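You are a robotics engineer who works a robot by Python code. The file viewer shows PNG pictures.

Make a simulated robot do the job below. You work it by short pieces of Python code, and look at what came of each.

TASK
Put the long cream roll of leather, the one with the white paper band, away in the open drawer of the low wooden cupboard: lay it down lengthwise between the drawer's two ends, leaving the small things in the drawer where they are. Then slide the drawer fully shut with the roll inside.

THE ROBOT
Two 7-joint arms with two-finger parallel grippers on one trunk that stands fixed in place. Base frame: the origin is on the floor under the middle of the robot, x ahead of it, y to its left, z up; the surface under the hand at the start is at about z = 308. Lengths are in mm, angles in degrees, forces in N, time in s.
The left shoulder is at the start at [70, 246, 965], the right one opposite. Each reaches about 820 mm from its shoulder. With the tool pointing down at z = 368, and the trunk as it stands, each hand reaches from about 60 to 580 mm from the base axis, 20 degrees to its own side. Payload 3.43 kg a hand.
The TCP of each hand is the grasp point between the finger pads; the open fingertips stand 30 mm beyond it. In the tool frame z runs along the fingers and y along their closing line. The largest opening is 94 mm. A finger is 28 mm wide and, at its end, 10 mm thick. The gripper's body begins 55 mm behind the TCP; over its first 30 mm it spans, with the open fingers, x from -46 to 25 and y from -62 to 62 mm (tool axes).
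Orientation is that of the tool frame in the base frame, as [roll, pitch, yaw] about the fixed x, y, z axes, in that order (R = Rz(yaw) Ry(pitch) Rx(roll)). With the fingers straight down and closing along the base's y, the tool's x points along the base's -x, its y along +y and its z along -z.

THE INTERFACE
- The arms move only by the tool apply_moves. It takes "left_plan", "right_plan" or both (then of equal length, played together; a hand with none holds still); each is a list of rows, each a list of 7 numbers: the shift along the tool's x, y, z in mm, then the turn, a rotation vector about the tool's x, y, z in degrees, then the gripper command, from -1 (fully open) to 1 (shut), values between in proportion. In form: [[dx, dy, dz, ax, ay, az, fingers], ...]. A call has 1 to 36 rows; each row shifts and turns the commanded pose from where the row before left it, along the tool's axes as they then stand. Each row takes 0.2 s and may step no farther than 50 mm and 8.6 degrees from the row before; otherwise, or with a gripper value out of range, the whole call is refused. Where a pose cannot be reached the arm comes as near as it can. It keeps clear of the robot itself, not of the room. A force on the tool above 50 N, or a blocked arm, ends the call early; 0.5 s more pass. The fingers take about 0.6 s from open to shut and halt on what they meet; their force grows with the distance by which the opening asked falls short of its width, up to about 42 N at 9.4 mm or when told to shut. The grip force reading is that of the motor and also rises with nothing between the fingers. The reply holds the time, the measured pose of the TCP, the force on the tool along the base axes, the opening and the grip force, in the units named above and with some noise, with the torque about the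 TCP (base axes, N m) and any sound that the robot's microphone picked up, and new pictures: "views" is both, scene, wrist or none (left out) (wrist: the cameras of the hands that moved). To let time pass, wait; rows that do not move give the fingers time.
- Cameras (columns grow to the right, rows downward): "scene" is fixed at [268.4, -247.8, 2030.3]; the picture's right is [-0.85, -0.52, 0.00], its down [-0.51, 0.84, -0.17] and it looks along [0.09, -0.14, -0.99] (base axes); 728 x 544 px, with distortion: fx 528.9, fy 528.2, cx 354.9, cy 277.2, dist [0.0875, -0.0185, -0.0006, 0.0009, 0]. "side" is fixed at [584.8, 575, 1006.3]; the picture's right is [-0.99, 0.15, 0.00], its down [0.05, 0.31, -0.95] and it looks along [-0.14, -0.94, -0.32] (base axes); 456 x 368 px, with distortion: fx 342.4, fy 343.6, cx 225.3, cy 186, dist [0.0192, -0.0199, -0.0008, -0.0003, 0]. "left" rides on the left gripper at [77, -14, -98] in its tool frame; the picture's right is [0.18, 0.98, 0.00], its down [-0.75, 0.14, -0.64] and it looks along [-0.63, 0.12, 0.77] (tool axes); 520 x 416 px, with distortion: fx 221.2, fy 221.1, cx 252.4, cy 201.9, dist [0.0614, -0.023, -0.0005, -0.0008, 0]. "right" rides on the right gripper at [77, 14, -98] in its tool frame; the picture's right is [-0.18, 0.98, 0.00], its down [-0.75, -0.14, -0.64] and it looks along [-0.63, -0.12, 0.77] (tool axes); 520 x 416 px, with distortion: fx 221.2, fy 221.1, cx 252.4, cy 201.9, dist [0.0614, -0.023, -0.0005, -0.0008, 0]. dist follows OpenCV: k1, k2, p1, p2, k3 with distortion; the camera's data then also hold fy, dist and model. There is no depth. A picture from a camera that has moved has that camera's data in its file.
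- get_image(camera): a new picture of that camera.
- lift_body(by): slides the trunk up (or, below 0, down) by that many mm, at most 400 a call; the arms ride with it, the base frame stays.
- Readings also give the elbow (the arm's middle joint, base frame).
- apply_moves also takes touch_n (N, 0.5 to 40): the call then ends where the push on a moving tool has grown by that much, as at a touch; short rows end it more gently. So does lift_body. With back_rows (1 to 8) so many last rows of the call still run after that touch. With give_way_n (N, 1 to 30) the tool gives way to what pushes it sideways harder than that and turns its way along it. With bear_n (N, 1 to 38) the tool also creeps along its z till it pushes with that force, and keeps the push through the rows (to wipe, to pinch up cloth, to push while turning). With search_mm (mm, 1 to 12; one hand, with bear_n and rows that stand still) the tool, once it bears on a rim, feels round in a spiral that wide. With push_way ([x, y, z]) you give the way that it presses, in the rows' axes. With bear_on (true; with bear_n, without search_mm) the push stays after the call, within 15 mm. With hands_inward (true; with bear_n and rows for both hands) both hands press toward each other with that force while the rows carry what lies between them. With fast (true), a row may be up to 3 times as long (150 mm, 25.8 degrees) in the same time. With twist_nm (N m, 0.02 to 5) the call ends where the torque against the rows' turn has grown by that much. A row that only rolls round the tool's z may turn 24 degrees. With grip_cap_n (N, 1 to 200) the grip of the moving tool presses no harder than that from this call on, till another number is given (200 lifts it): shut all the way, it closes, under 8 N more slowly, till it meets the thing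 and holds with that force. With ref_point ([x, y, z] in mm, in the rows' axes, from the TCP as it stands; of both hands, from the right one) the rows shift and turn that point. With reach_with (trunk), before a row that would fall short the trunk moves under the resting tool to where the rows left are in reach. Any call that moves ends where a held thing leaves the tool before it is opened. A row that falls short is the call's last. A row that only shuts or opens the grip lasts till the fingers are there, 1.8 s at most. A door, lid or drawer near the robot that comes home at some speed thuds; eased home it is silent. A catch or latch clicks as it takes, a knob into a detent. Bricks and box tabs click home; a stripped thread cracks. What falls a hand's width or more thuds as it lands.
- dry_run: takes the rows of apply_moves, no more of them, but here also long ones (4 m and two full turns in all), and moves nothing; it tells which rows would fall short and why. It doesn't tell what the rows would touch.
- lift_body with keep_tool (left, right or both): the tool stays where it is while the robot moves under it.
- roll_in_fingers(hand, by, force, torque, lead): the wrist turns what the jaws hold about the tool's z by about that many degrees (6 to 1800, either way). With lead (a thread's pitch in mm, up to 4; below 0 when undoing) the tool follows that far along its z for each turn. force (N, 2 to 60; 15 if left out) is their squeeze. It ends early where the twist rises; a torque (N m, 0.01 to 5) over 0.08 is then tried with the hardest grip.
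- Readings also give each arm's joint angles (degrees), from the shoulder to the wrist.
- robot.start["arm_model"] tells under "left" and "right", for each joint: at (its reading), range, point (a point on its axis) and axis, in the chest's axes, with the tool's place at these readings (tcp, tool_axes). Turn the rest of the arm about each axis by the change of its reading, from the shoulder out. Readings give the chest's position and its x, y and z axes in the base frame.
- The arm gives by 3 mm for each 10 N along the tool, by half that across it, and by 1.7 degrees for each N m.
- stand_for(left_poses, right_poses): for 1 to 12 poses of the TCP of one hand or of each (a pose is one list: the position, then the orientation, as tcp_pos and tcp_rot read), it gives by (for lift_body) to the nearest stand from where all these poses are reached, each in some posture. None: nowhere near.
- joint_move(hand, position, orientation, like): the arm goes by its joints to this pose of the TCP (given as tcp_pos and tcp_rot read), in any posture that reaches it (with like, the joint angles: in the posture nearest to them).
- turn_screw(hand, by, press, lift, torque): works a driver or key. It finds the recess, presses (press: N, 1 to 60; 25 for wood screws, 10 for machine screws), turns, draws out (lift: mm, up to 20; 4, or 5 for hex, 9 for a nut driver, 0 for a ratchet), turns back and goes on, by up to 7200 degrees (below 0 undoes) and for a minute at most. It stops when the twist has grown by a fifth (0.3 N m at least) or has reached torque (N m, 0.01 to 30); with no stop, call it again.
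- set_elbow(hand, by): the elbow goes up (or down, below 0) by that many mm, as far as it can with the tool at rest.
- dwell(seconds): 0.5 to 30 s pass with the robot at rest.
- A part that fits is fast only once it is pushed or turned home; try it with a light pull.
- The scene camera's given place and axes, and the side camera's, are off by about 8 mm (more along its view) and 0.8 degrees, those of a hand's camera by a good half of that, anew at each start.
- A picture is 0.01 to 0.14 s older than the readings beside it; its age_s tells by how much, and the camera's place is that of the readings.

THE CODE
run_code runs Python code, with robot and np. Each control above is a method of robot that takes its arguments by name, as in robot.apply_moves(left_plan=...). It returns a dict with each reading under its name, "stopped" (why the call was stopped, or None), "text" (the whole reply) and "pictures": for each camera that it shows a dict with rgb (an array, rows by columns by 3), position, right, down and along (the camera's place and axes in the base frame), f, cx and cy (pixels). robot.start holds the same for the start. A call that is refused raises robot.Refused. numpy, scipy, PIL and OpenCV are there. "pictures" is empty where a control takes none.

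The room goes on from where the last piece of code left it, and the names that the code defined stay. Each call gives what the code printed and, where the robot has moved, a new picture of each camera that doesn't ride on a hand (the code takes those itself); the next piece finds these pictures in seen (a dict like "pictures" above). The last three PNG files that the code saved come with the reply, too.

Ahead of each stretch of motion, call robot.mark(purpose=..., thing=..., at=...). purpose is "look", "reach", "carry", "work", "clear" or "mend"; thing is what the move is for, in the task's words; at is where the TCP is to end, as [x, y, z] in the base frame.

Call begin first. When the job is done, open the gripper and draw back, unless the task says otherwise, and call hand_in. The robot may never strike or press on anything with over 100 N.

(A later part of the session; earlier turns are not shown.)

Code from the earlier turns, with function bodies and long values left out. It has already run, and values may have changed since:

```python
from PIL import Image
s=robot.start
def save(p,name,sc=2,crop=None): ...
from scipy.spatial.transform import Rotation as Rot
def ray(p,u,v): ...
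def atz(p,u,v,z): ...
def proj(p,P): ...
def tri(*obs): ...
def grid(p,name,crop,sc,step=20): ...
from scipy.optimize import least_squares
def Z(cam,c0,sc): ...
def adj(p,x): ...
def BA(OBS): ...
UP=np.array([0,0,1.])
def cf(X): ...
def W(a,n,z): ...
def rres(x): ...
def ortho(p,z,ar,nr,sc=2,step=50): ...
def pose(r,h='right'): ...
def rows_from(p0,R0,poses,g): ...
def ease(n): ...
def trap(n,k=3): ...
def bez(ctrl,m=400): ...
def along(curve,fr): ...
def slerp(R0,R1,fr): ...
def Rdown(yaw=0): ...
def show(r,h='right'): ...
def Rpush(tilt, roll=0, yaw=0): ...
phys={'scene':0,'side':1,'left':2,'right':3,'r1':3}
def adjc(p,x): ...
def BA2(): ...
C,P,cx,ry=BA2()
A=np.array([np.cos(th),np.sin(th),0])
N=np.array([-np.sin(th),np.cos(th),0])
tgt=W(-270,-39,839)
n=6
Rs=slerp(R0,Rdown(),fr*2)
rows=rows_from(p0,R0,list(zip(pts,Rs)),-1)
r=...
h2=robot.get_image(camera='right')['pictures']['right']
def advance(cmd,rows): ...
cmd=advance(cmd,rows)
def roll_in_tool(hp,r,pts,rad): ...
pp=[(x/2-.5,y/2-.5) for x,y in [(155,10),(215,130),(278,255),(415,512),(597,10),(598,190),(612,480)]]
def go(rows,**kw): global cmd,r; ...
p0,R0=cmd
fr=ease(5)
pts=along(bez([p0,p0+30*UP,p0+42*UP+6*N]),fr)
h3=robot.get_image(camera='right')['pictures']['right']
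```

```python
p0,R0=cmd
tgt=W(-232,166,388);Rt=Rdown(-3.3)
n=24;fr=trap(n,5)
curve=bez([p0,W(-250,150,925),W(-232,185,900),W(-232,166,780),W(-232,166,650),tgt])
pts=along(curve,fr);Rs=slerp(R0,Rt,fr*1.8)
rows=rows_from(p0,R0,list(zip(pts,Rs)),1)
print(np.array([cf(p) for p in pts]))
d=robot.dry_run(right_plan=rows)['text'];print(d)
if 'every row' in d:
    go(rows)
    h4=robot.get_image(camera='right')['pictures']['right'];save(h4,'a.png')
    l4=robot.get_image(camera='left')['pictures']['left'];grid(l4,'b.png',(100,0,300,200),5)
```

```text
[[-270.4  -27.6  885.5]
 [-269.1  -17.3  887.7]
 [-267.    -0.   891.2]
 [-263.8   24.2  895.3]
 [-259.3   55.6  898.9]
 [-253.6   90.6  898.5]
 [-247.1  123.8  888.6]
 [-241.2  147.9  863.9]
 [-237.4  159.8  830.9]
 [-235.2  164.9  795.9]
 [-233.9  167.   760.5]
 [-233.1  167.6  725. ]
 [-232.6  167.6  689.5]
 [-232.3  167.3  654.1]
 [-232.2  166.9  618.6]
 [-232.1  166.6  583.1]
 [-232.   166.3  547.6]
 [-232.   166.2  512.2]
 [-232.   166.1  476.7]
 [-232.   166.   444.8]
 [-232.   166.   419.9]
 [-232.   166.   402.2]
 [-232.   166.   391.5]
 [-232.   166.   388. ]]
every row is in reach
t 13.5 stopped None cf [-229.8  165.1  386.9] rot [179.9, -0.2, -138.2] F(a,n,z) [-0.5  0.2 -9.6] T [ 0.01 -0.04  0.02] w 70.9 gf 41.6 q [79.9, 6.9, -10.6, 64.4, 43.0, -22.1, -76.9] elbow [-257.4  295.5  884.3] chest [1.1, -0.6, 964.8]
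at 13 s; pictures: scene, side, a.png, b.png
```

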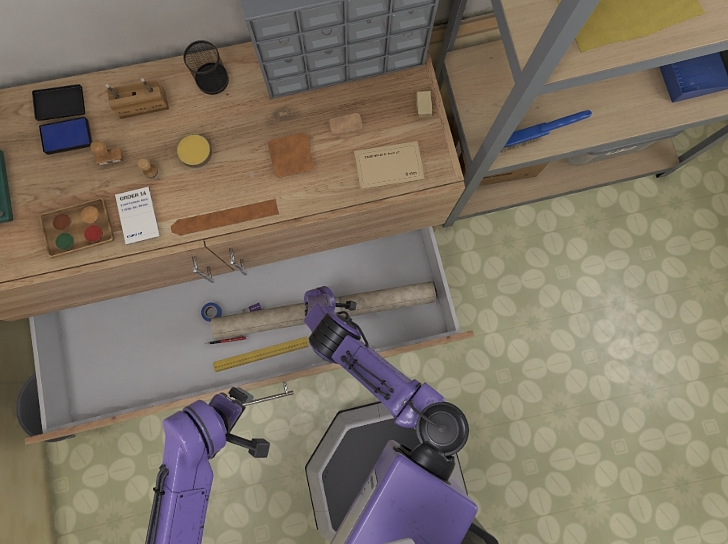

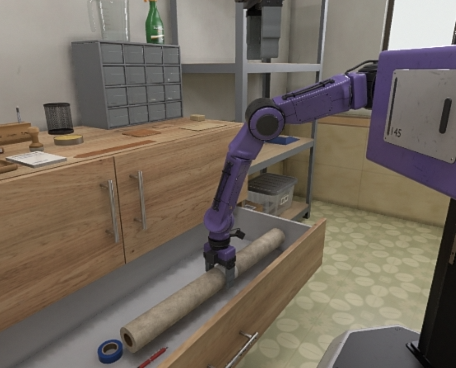

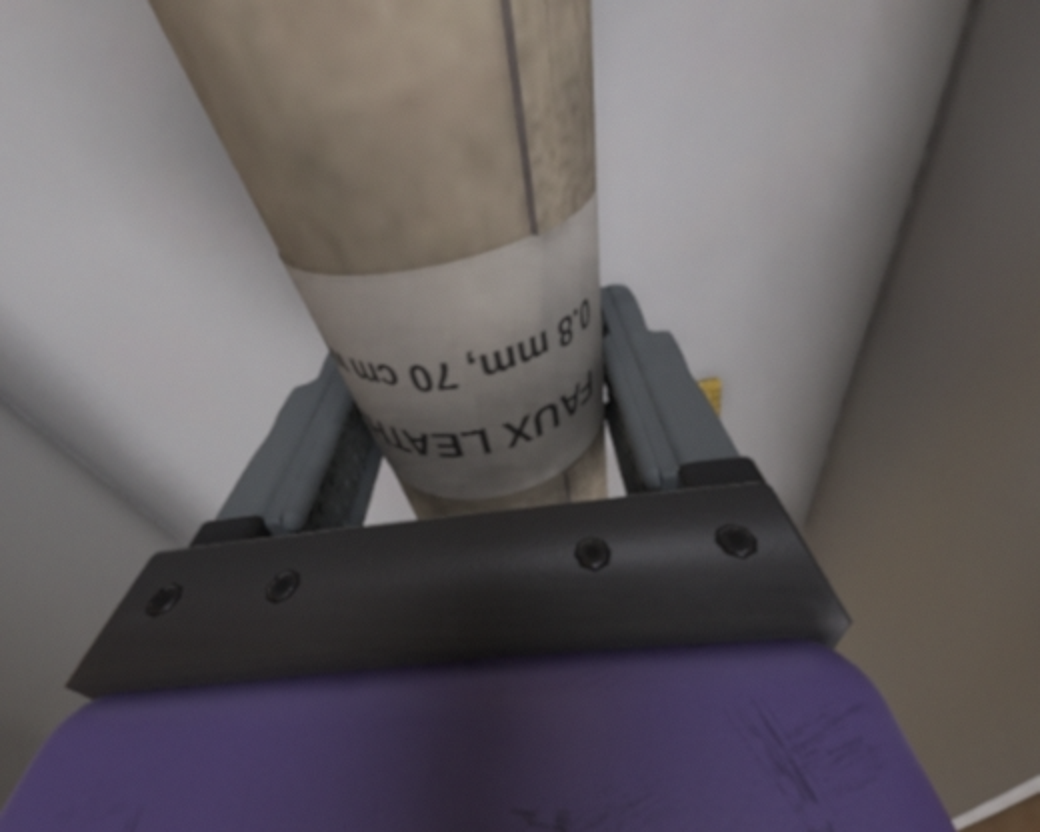

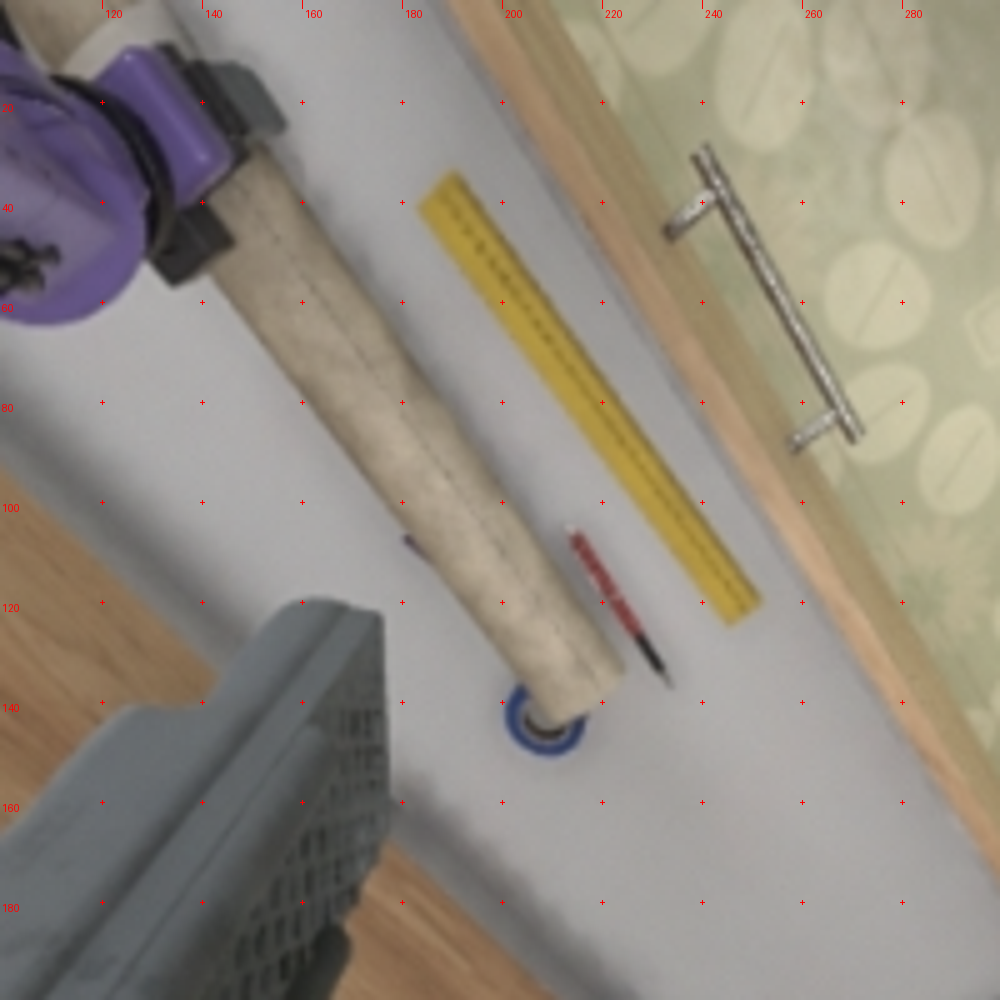

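```python
def avgpic(c,k=4):
    ps=[robot.get_image(camera=c)['pictures'][c] for _ in range(k)]
    p=dict(ps[0]);p['rgb']=np.mean([q['rgb'] for q in ps],0).astype(np.uint8)
    for key in ['position','right','down','along']: p[key]=np.mean([q[key] for q in ps],0)
    return adjc(p,cx[phys[c]])
K={c:avgpic(c) for c in ['scene','side','left']}
Image.fromarray(np.vstack([ortho(K[c],379,(-630,190),(70,260),sc=2,step=25) for c in K])).save('a.png')
grid(K['side'],'b.png',(80,290,190,368),10,step=10)
p,R=pose(r)
for x in (-348,-255,346): print(cf(p+R.apply([x,-1.5-0.005*x,8])),proj(K['side'],p+R.apply([x,-1.5-0.005*x,8])))
```

```text
[117.6 145.9 377.7] [[128.35992128 340.95506569]]
[ 24.8 150.6 378. ] [[157.90729617 320.15928183]]
[-575.5  181.2  380.1] [[276.1880164  236.96253024]]
at 13 s; pictures: a.png, b.png
```

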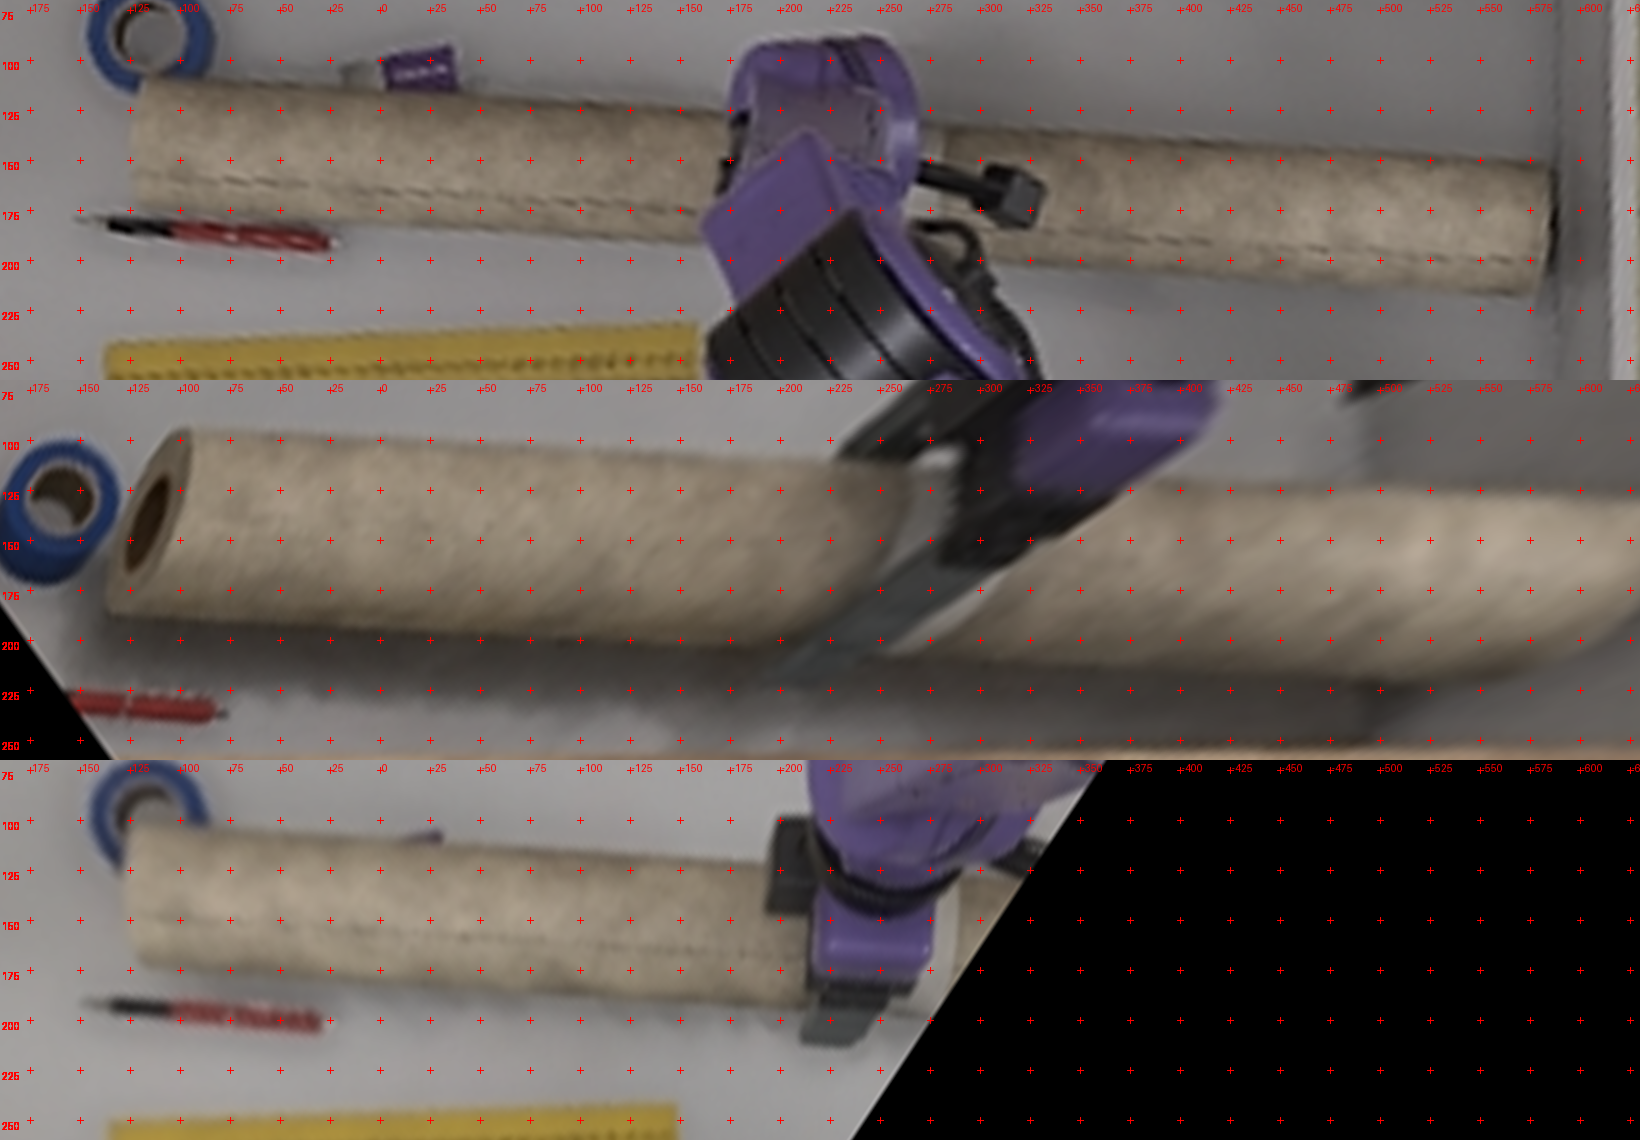

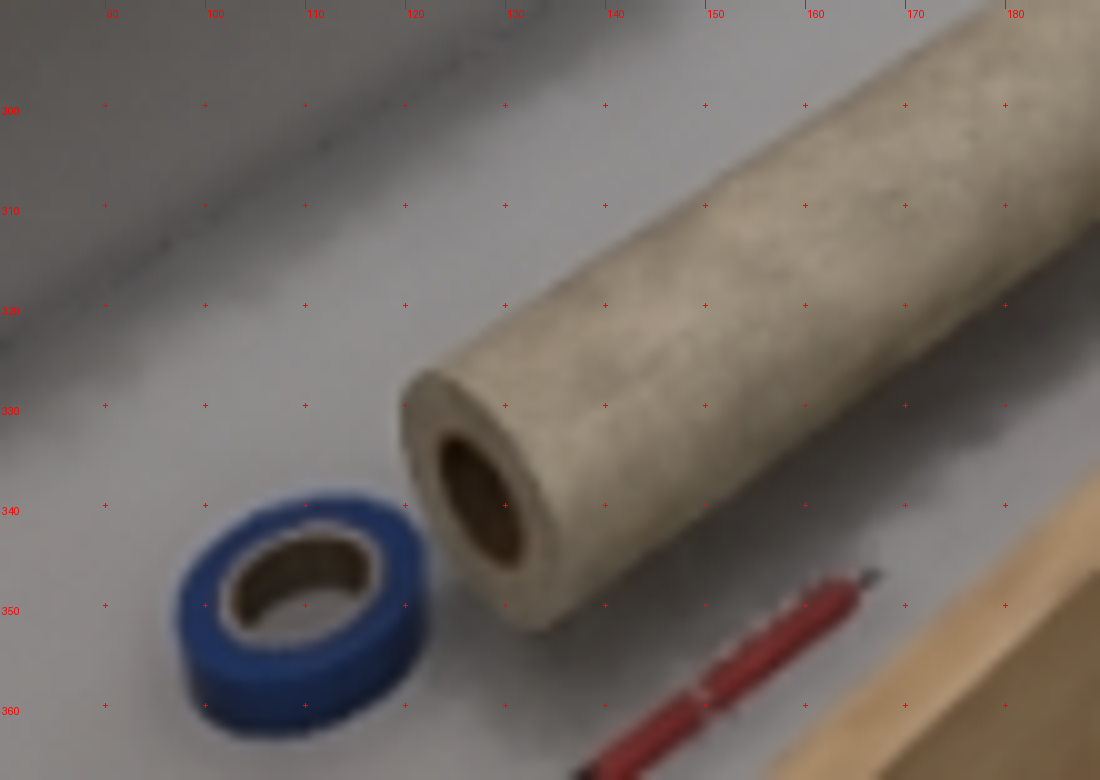

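```python
p0,R0=cmd
dz=np.cumsum([2,4,5,5,5,4,3,2.5,2,2,2,2,2,2,2,2])
pts=[p0+min(1,z/14)*(3.5*N-4*A)-z*UP for z in dz]
robot.mark(purpose='carry',thing='cream roll of leather',at=[float(v) for v in W(-234,169,350)])
go(rows_from(p0,R0,[(p,R0) for p in pts],1),touch_n=6)
print(r['text'])
K={c:avgpic(c) for c in ['scene','side','left']}
Image.fromarray(np.vstack([ortho(K[c],343,(-630,190),(50,260),sc=2,step=25) for c in K])).save('a.png')
grid(K['side'],'b.png',(80,290,190,368),10,step=10)
```

```text
t 17.1 stopped stopped in row 16 (right hand): the force on the tool changed by as much as was asked; the commanded pose now lies on the row's line, as far along as the tool got cf [-236.5  169.1  348.5] rot [180.0, 0.0, -138.3] F(a,n,z) [ 0.2  0.1 -9. ] T [ 0.01  0.02 -0.04] w 70.9 gf 40.5 q [70.9, 7.3, -10.3, 53.7, 42.6, -23.9, -73.8] elbow [-267.   306.2  842. ] chest [0.3, -0.7, 965.4]
{'stopped in row 16 (right hand)': "the force on the tool changed by as much as was asked; the commanded pose now lies on the row's line, as far along as the tool got"}
t: 17.1
left_tcp_pos: [421.5, -53.2, 1055.0]
left_tcp_rot: [179.9, 0.0, -179.9]
left_contact_force: [-0.3, 0.3, -0.6]
left_ft_torque: [0.04, -0.01, 0.0]
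left_width: 93.8
left_gripper_force: 0.0
left_joint angles: [136.6, 4.6, 79.3, 72.4, 93.7, 122.4, -155.3]
left_elbow: [273.4, 239.0, 1173.7]
right_tcp_pos: [451.1, -362.8, 348.5]
right_tcp_rot: [180.0, 0.0, -138.3]
right_contact_force: [0.1, 0.2, -9.0]
right_ft_torque: [-0.01, 0.02, -0.04]
right_width: 70.9
right_gripper_force: 40.5
right_joint angles: [70.9, 7.3, -10.3, 53.7, 42.6, -23.9, -73.8]
right_elbow: [332.6, -287.4, 842.0]
right joints allow a turn about the tool's z of: [250.0, -160.0]
trunk travel left (down, up): [-546.0, 294.0]
chest position: [0.3, -0.7, 965.4]
chest axes: [[1.0, 0.0, -0.0007], [0.0, 1.0, 0.0007], [0.0007, -0.0007, 1.0]]
stopped in row 16 (right hand): the force on the tool changed by as much as was asked; the commanded pose now lies on the row's line, as far along as the tool got
at 17 s; pictures: scene, side, a.png, b.png
```

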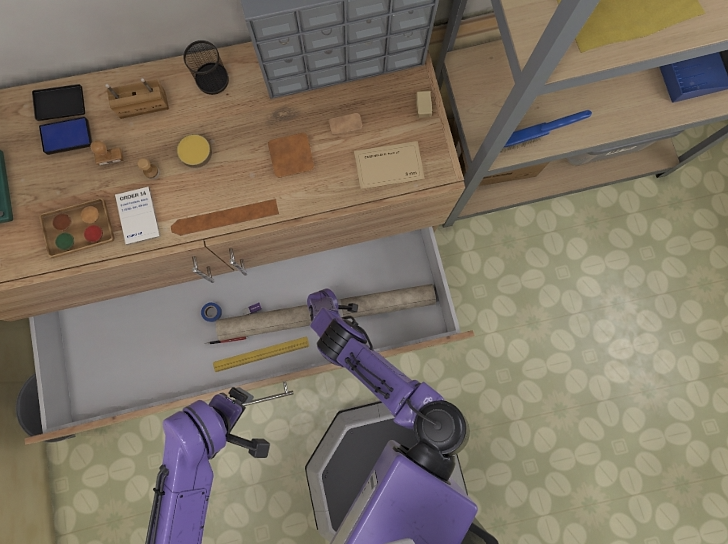

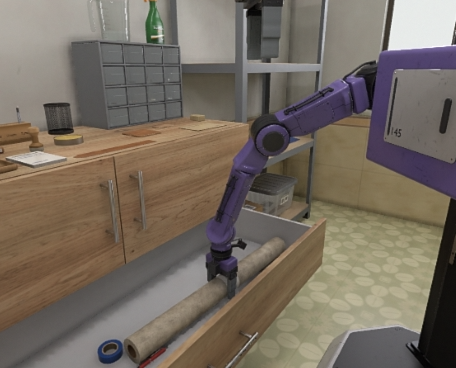

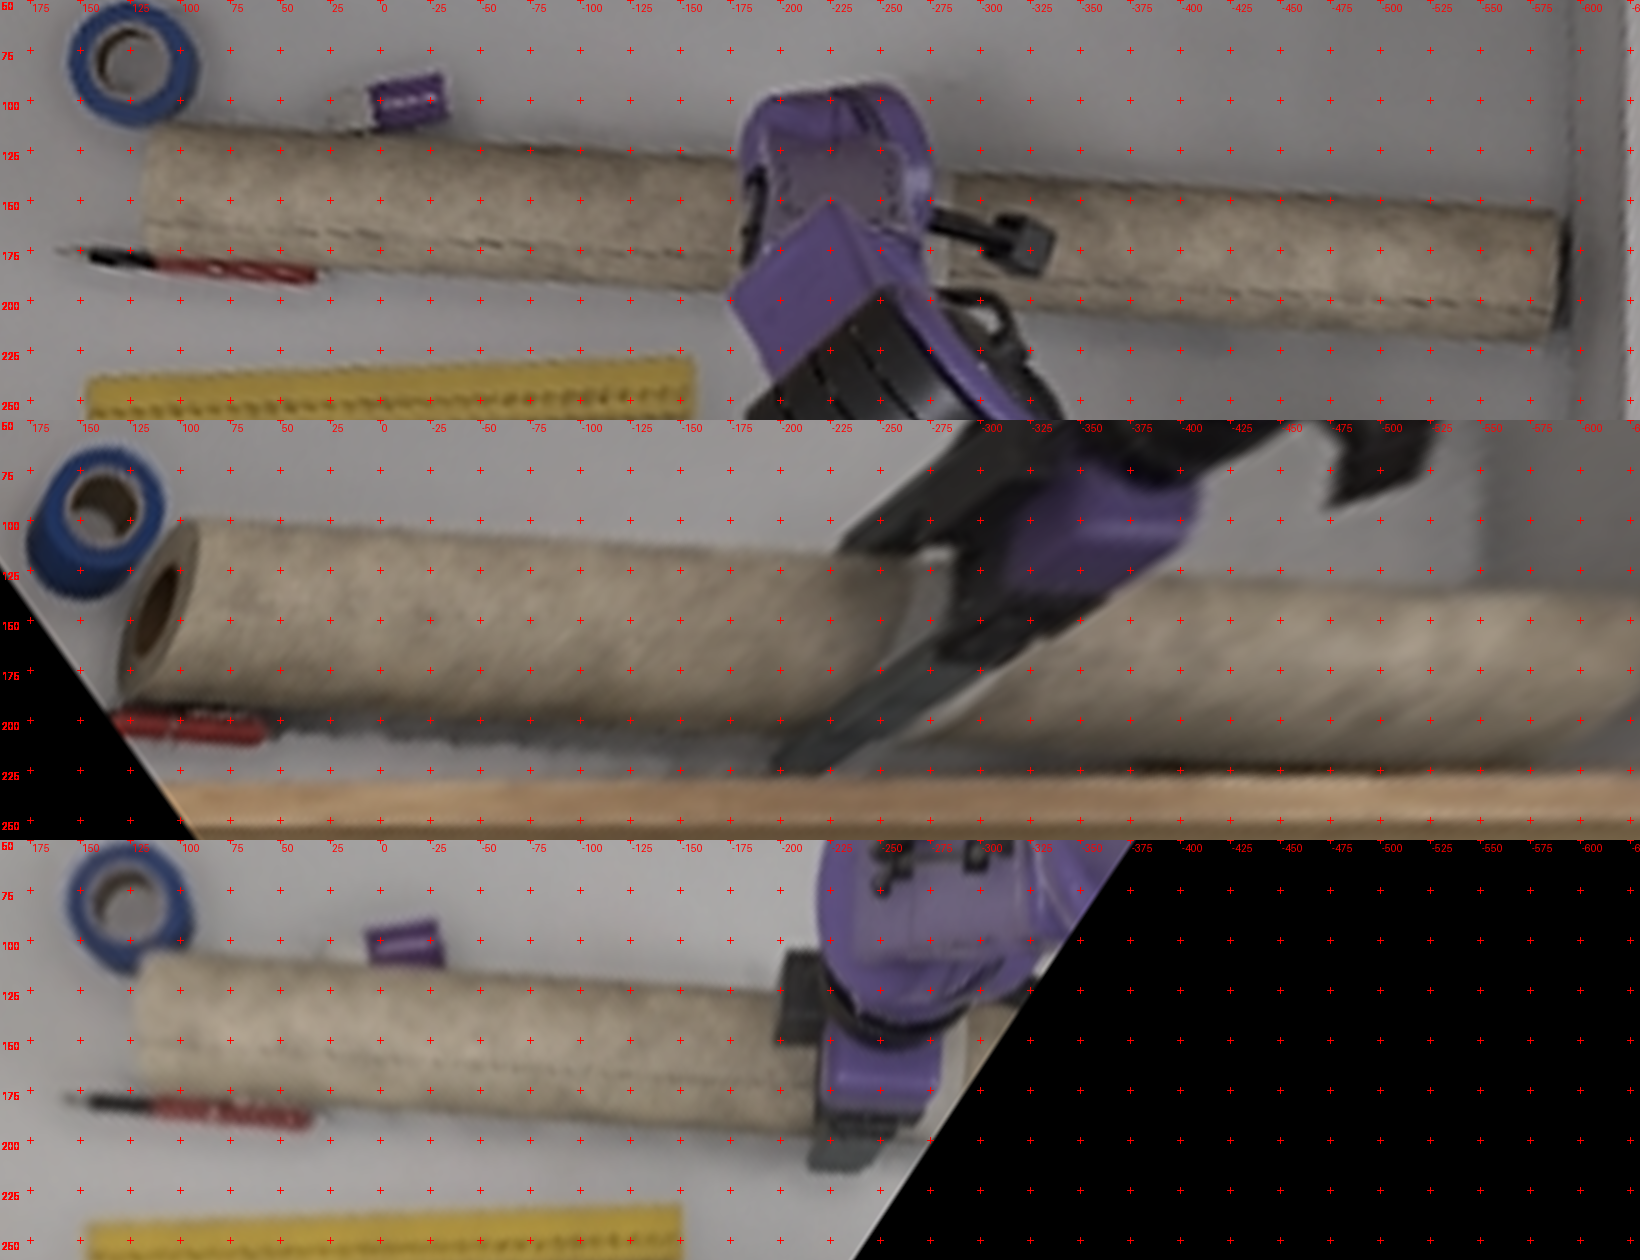

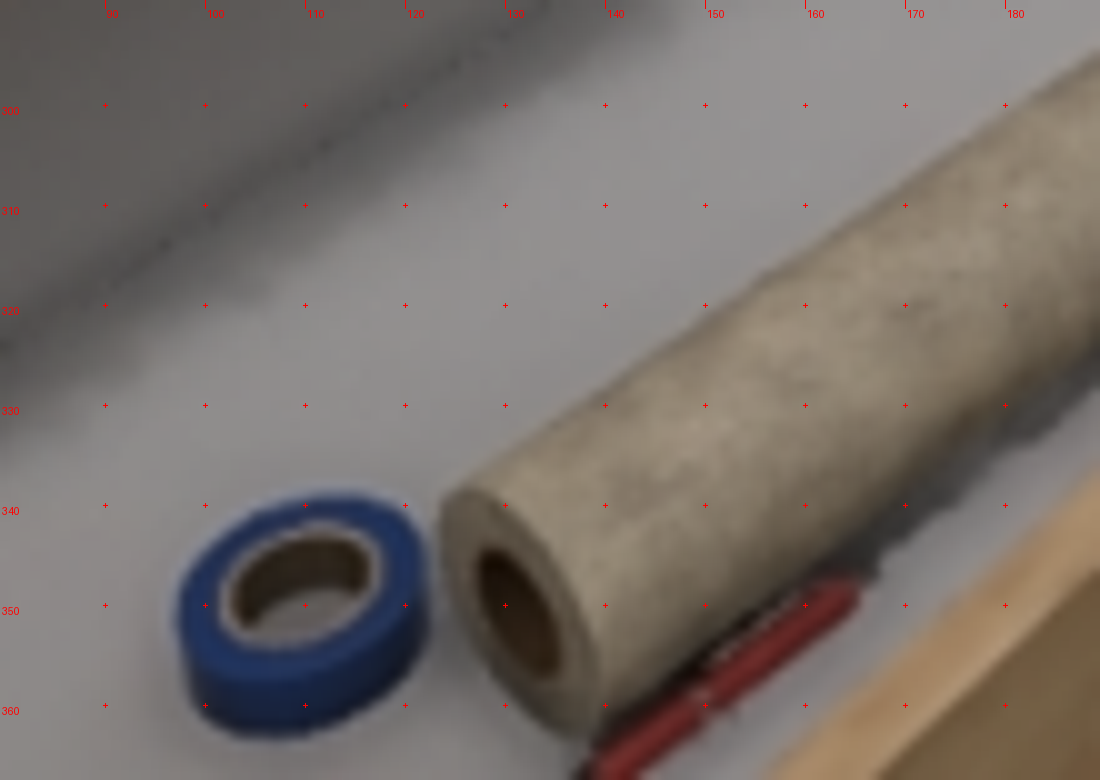

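```python
go([[0,0,1.2,0,0,0,1],[0,0,.8,0,0,0,1]])
if r['right_contact_force'][2]>-5 and np.linalg.norm(r['right_ft_torque'])<.6:
    robot.mark(purpose='clear',thing='cream roll of leather',at=[float(v) for v in W(-236,169,430)])
    go([[0,0,0,0,0,0,g] for g in (-.45,-.65,-.85,-1)])
K={c:avgpic(c) for c in ['scene','side','left']}
Image.fromarray(np.vstack([ortho(K[c],343,(-630,190),(50,260),sc=2,step=25) for c in K])).save('a.png')
h5=robot.get_image(camera='right')['pictures']['right'];save(h5,'b.png')
```

```text
t 17.8 stopped None cf [-236.5  168.5  348.5] rot [179.8, -0.2, -138.4] F(a,n,z) [-1.6  3.5  0.1] T [ 0.18 -0.02 -0.18] w 70.9 gf 40.8 q [70.5, 7.2, -10.7, 53.0, 42.5, -24.6, -73.0] elbow [-272.2  303.2  843.9] chest [-0.0, -0.4, 965.6]
t 20.1 stopped None cf [-234.7  169.4  349.6] rot [179.8, -0.1, -138.4] F(a,n,z) [-0.6 -0.2  0.2] T [-0.01  0.01  0.  ] w 94.1 gf 0.0 q [70.7, 7.3, -10.4, 53.4, 42.4, -24.5, -73.2] elbow [-267.6  308.6  842.5] chest [-0.2, -0.2, 965.5]
at 20 s; pictures: scene, side, a.png, b.png
```

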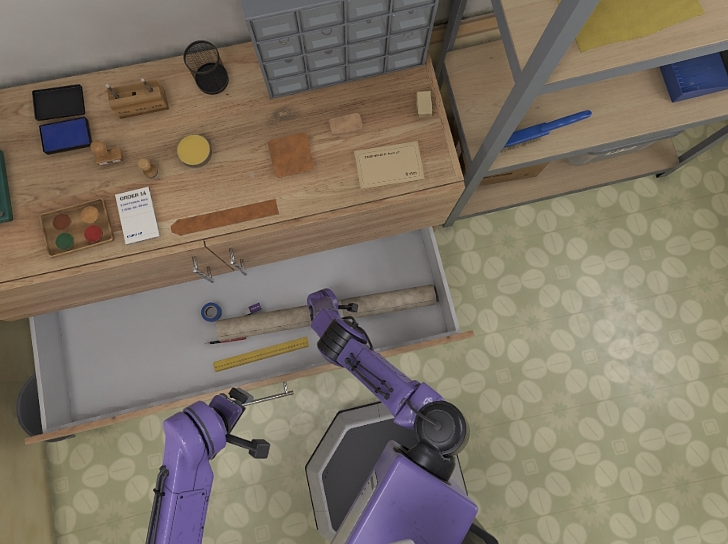

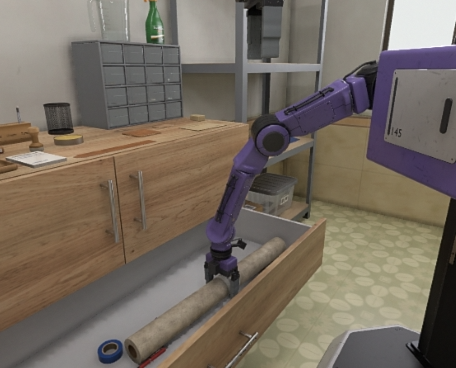

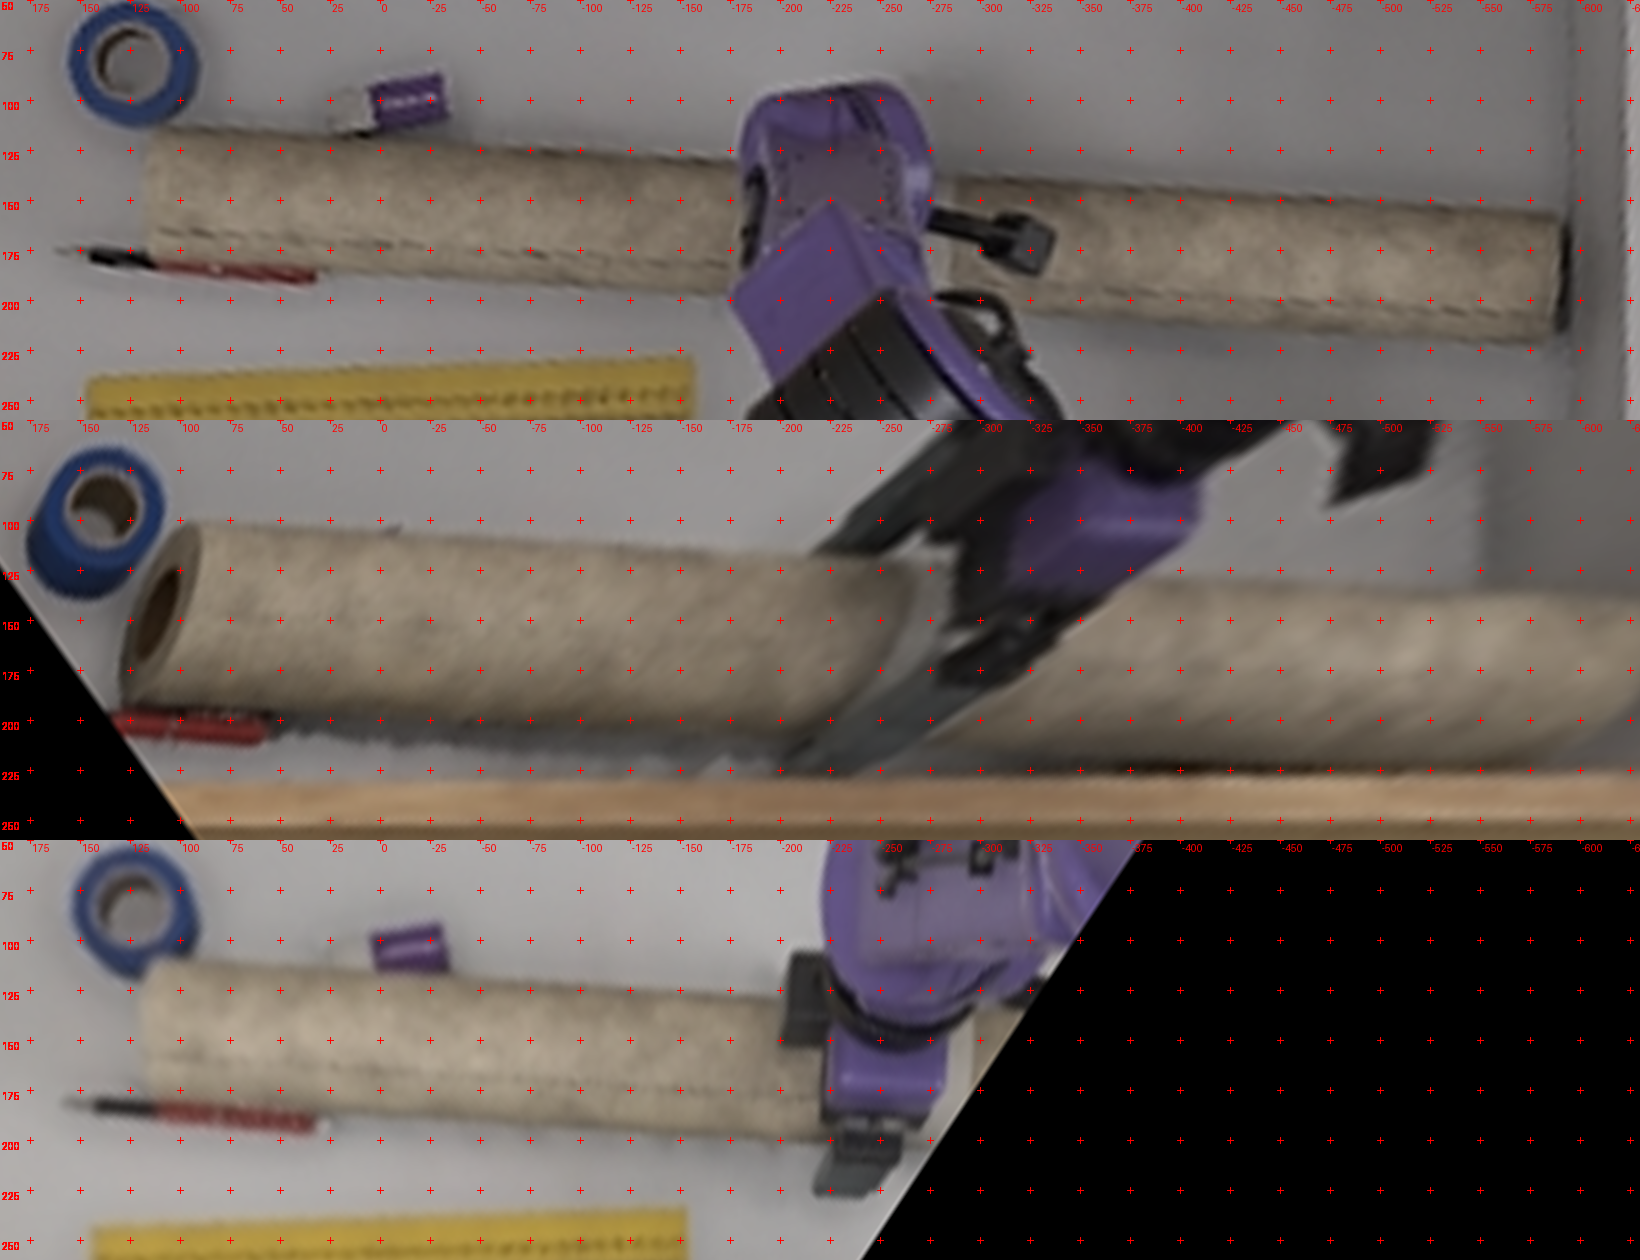

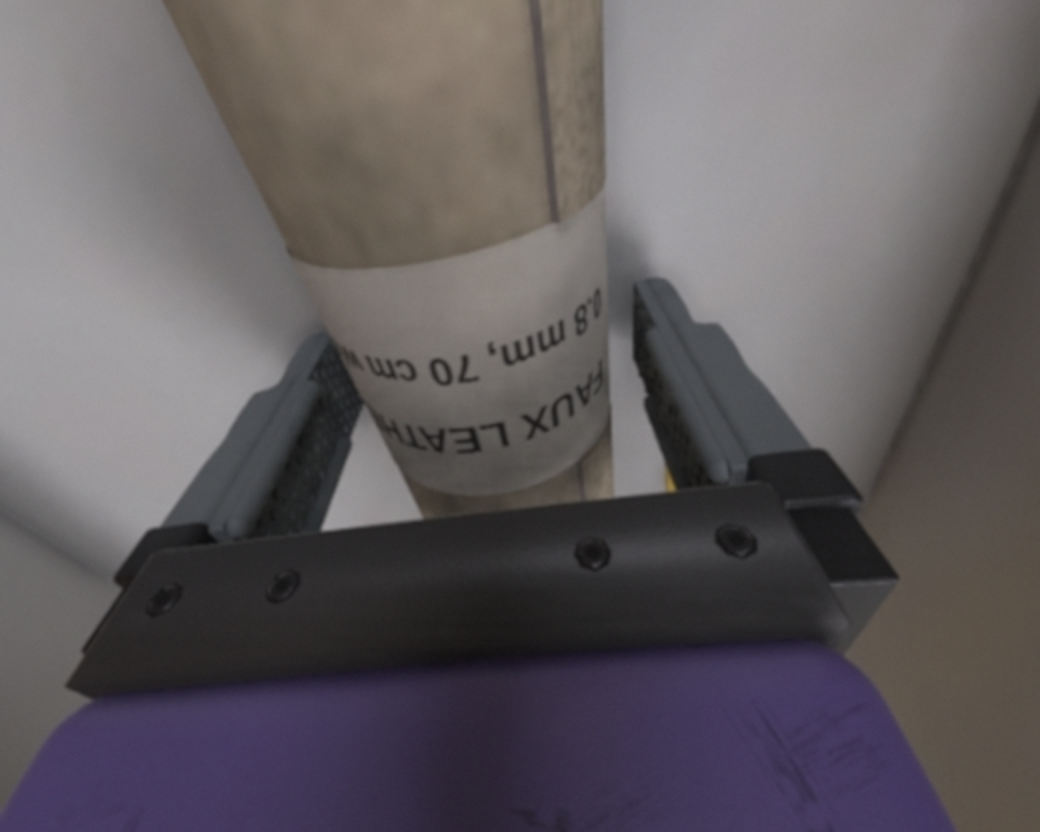

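```python
p0,R0=cmd;print(cf(p0),R0.as_euler('xyz',degrees=True))
Rp=Rpush(55,0,18);print(Rp.as_matrix().T@np.stack([A,N,UP],1))
def sm(x): x=np.clip(x,0,1);return x*x*(3-2*x)
tgt=W(-8,408,570);n=18;fr=trap(n,4)
curve=bez([p0,p0+150*UP,p0+250*UP,W(-130,290,600),tgt])
pts=along(curve,fr);k=np.arange(1,n+1)
Rs=slerp(R0,Rp,np.r_[np.zeros(4),trap(n-4,3)])
g=-1+2*sm((k-6)/8)
rows=rows_from(p0,R0,list(zip(pts,Rs)),g)
for p,R,gi in zip(pts,Rs,g):
    w=(1-gi)/2*47+10
    print(cf(p),round(gi,2),[cf(p+R.apply([0,y,30]))[1:] for y in (-w,w)])
print(robot.dry_run(right_plan=rows)['text'])
for dz in (0,60,110,150):
    push=[(W(-8,nn,457+dz),Rp) for nn in (408,300,200,100,50,30,10,-20,-50)]
    print(dz,robot.dry_run(right_plan=rows+rows_from(tgt,Rp,push,1))['text'])
```

```text
[-236.5  169.1  346.5] [ 180.     0.  -138.3]
[[-0.95105652 -0.30901699  0.        ]
 [-0.17724487  0.54550361 -0.81915204]
 [ 0.2531319  -0.77905989 -0.57357644]]
[-236.5  169.1  351. ] -1.0 [array([112.2, 321. ]), array([226., 321.])]
[-236.5  169.1  364.5] -1.0 [array([112.2, 334.5]), array([226. , 334.5])]
[-236.4  169.2  386.9] -1.0 [array([112.3, 356.9]), array([226.1, 356.9])]
[-235.7  170.   418.3] -1.0 [array([113.1, 388.3]), array([227. , 388.3])]
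[-233.3  172.7  454. ] -1.0 [array([115.3, 424.9]), array([229.1, 423.2])]
[-228.1  178.5  489. ] -1.0 [array([119.9, 462.4]), array([233.7, 455.8])]
[-218.   189.7  521.6] -0.91 [array([131.3, 498.9]), array([240.3, 484.7])]
[-201.9  207.3  548.2] -0.69 [array([152.4, 529.6]), array([249.4, 508.3])]
[-181.1  230.   566.5] -0.37 [array([180.9, 550.5]), array([261.2, 525.3])]
[-157.8  255.   577.3] 0.0 [array([212.8, 562.4]), array([274.6, 536.8])]
[-133.4  280.8  582.6] 0.37 [array([245.3, 567.5]), array([289.2, 544.6])]
[-108.7  306.8  584.2] 0.69 [array([276.5, 568.3]), array([305.5, 549.7])]
[-83.7 332.5 583.2] 0.91 [array([305.4, 566.8]), array([324.2, 552.1])]
[-58.6 358.  580.2] 1.0 [array([331.2, 564.9]), array([345.7, 551.4])]
[-36.5 380.1 576.4] 1.0 [array([352.3, 563.5]), array([365.4, 548.7])]
[-20.7 395.7 573. ] 1.0 [array([367.2, 562.3]), array([379.1, 546.6])]
[-11.2 404.9 570.8] 1.0 [array([376.2, 561.3]), array([387.3, 545.1])]
[ -8. 408. 570.] 1.0 [array([379.2, 561. ]), array([390.1, 544.6])]
every row is in reach
0 right hand would fall short: row 23, 24, 25, 26, 27 (row 23: the arm is stretched; short by 7.0 mm and 0.0 degrees; the last pose is in reach with the trunk moved by -250.0 mm; with reach_with the robot looks for a place from which the rows are in reach)
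60 right hand would fall short: row 26, 27 (row 26: joint 7 at its end (1 is at the shoulder); short by 15.0 mm and 0.0 degrees; the last pose is in reach with the trunk moved by -200.0 mm; with reach_with the robot looks for a place from which the rows are in reach)
110 right hand would fall short: row 27 (row 27: joint 7 at its end (1 is at the shoulder); short by 9.0 mm and 0.0 degrees; the last pose is in reach with the trunk moved by -150.0 mm; with reach_with the robot looks for a place from which the rows are in reach)
150 every row is in reach
at 20 s; pictures: scene, side
```

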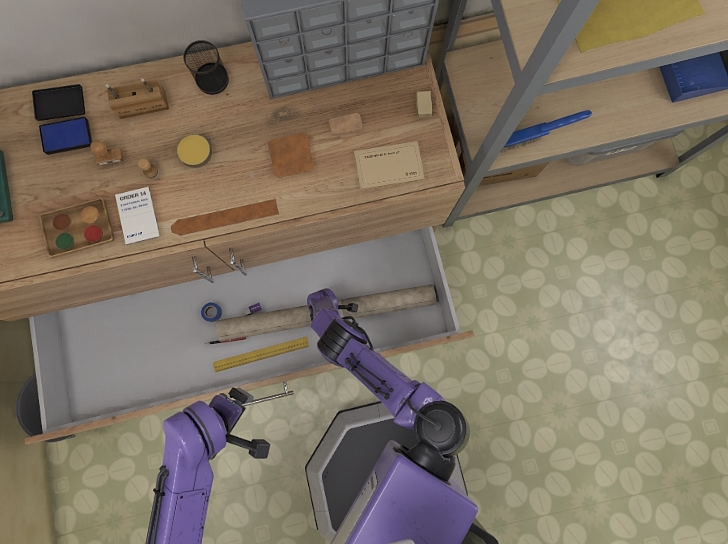

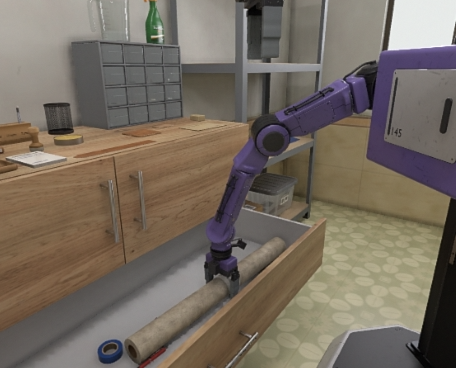

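```python
am=s['arm_model']['right']
def fk(q):
    R=Rot.identity();t=np.zeros(3);J=[]
    for qi,at,pt_,ax in zip(q,am['at'],am['point'],am['axis']):
        pw=R.apply(pt_)+t;aw=R.apply(ax);aw/=np.linalg.norm(aw);J.append((pw,aw))
        D=Rot.from_rotvec(aw*(qi-at),degrees=True);R=D*R;t=D.apply(t-pw)+pw
    return R.apply(am['tcp'])+t,R*Rot.from_matrix(np.array(am['tool_axes']).T),J
ch=np.array(r['chest position']);qn=np.array(r['right_joint angles'])
print(fk(qn)[0]+ch,r['right_tcp_pos'],fk(qn)[1].as_euler('xyz',degrees=True))
def ik(q,p,R,it=8):
    q=q.copy();lo,hi=np.array(am['range']).T
    for _ in range(it):
        pc,Rc,J=fk(q);e=np.r_[(p-pc)/300,(R*Rc.inv()).as_rotvec()]
        Jm=np.array([np.r_[np.cross(a,pc-o)/300,a] for o,a in J]).T
        q=np.clip(q+np.degrees(Jm.T@np.linalg.solve(Jm@Jm.T+1e-3*np.eye(6),e)),lo,hi)
    return q,np.linalg.norm(e)
def plan(tilt,roll,yaw,dz=130,a=-8,verbose=False,n=18):
    Rp=Rpush(tilt,roll,yaw);tgt=W(a,408,457+dz);fr=trap(n,4)
    pts=along(bez([p0,p0+150*UP,p0+250*UP,W(-130,290,600),tgt]),fr)
    Rs=slerp(R0,Rp,np.r_[np.zeros(4),trap(n-4,3)])
    ps=list(zip(pts,Rs));push=[(W(a,nn,457+dz),Rp) for nn in np.linspace(408,25,14)[1:]]
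    q=qn.copy();Q=[q];E=[]
    for p,R in ps+push:
        q,e=ik(q,p-ch,R);Q.append(q);E.append(e)
        if verbose: print(q.round(),round(e,3),cf(fk(q)[2][3][0]+ch))
    Q=np.array(Q);dQ=abs(np.diff(Q,axis=0))
    print(tilt,roll,yaw,'travel',dQ.sum(0).round(),'max',dQ.max().round(),'err',round(max(E),3),Q[n].round(),Q[-1].round())
    return ps,push
for tilt in (35,45,55):
    for roll,yaw in ((0,0),(0,18),(20,18),(45,18),(45,35),(90,0)):
        plan(tilt,roll,yaw)
```

```text
[ 451.38848069 -361.54608108  349.32347863] [452.1, -361.3, 349.6] [ 179.69648315   -0.17976114 -138.40834306]
35 0 0 travel [102.  64.  62. 135. 153. 102. 243.] max 41.0 err 0.726 [111. -23.  31.  93. -69. -64.  82.] [ 86.   8.  29.  37. -68. -51.  12.]
35 0 18 travel [ 89.  67.  67. 126.  78. 110. 107.] max 18.0 err 0.449 [ 114.  -23.   29.  101.   63.   56. -131.] [  93.   11.   21.   50.   91.   32. -172.]
35 20 18 travel [ 87.  66.  66. 128.  70. 109. 111.] max 11.0 err 0.108 [ 114.  -23.   29.  101.   63.   56. -111.] [  93.   11.   20.   50.   93.   32. -172.]
35 45 18 travel [ 83.  66.  65. 130.  65. 108.  96.] max 13.0 err 0.018 [114. -23.  29. 101.  63.  56. -86.] [  93.   10.   20.   50.   93.   31. -153.]
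35 45 35 travel [ 80.  59.  92. 128.  47. 138.  49.] max 11.0 err 0.0 [116. -22.  27. 107.  47.  49. -83.] [ 93. -10. -27.  54.  70. -16. -76.]
35 90 0 travel [ 85.  56.  62. 143.  49. 115. 104.] max 12.0 err 0.0 [108. -19.  34.  94.  69.  70. -45.] [  86.    8.   28.   37.   87.   50. -105.]
45 0 0 travel [100.  63.  59. 132. 190. 144. 247.] max 48.0 err 0.938 [104. -23.  33.  90. -72. -82.  92.] [ 86.   7.  27.  43. -85. -52.  31.]
45 0 18 travel [ 84.  63.  60. 123.  64. 140.  96.] max 13.0 err 0.034 [ 108.  -23.   31.  100.   50.   73. -131.] [  94.    8.   14.   56.   64.   30. -164.]
45 20 18 travel [ 82.  63.  60. 125.  56. 140.  77.] max 11.0 err 0.028 [ 108.  -23.   31.  100.   50.   73. -111.] [  94.    8.   14.   56.   64.   30. -144.]
45 45 18 travel [ 77.  64.  60. 127.  45. 140.  62.] max 9.0 err 0.021 [108. -23.  31. 100.  50.  73. -86.] [  94.    8.   15.   56.   64.   30. -119.]
45 45 35 travel [ 74.  66.  62. 126.  40. 149.  35.] max 10.0 err 0.0 [110. -19.  29. 108.  32.  69. -85.] [ 97.   9.   7.  61.  36.  14. -91.]
45 90 0 travel [ 83.  71.  61. 141.  38. 148.  84.] max 13.0 err 0.0 [100. -18.  37.  90.  53.  89. -48.] [ 86.   9.  31.  43.  63.  53. -87.]
55 0 0 travel [ 93.  61.  58. 132.  75. 164. 104.] max 20.0 err 0.141 [  97.  -23.   34.   86.   47.   99. -140.] [  84.    6.   27.   44.   50.   58. -165.]
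55 0 18 travel [ 85.  65.  57. 124.  54. 163.  78.] max 13.0 err 0.044 [ 102.  -23.   31.   97.   37.   90. -135.] [  92.    9.   19.   59.   36.   42. -148.]
55 20 18 travel [ 81.  65.  56. 126.  48. 163.  60.] max 13.0 err 0.042 [ 102.  -23.   31.   97.   37.   90. -115.] [  92.    9.   19.   59.   36.   42. -128.]
55 45 18 travel [ 79.  72.  56. 128.  41. 163.  48.] max 12.0 err 0.031 [102. -23.  31.  97.  37.  90. -90.] [  92.   10.   19.   59.   36.   42. -103.]
55 45 35 travel [ 76.  81.  55. 126.  40. 167.  38.] max 12.0 err 0.0 [103. -20.  29. 106.  20.  86. -89.] [ 94.  14.  16.  64.   9.  30. -83.]
55 90 0 travel [ 85.  86.  59. 144.  39. 173.  72.] max 15.0 err 0.0 [ 94. -20.  38.  86.  39. 105. -54.] [ 83.   8.  34.  44.  43.  61. -77.]
at 20 s; pictures: none, as the robot has not moved
```

```python
ps,push=plan(55,20,20,n=19);Rp=ps[-1][1]
k=np.arange(1,20);g=-1+1.96*sm((k-6)/9)
rows=rows_from(p0,R0,ps,g)
d=robot.dry_run(right_plan=rows+rows_from(*ps[-1],push+[(W(-8,5,587),Rp)],.96))['text'];print(d)
if 'every row' in d:
    robot.mark(purpose='reach',thing='drawer front',at=[float(v) for v in W(-8,408,457)])
    go(rows)
    h6=robot.get_image(camera='right')['pictures']['right'];save(h6,'a.png')
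    l6=robot.get_image(camera='left')['pictures']['left'];save(l6,'b.png')
```

```text
55 20 20 travel [ 80.  65.  56. 126.  48. 163.  59.] max 11.0 err 0.038 [ 102.  -23.   31.   99.   35.   89. -115.] [  92.   10.   18.   60.   34.   40. -125.]
every row is in reach
t 24.7 stopped None cf [ -4.7 407.6 586.3] rot [-126.7, 16.2, -127.0] F(a,n,z) [ 0.8 -0.1  0.6] T [-0.01 -0.01 -0.01] w 0.9 gf 0.1 q [100.7, -21.9, 32.3, 97.8, 33.0, 91.4, -117.0] elbow [-148.5  424.   990.5] chest [1.0, 0.5, 965.7]
at 25 s; pictures: scene, side, a.png, b.png
```

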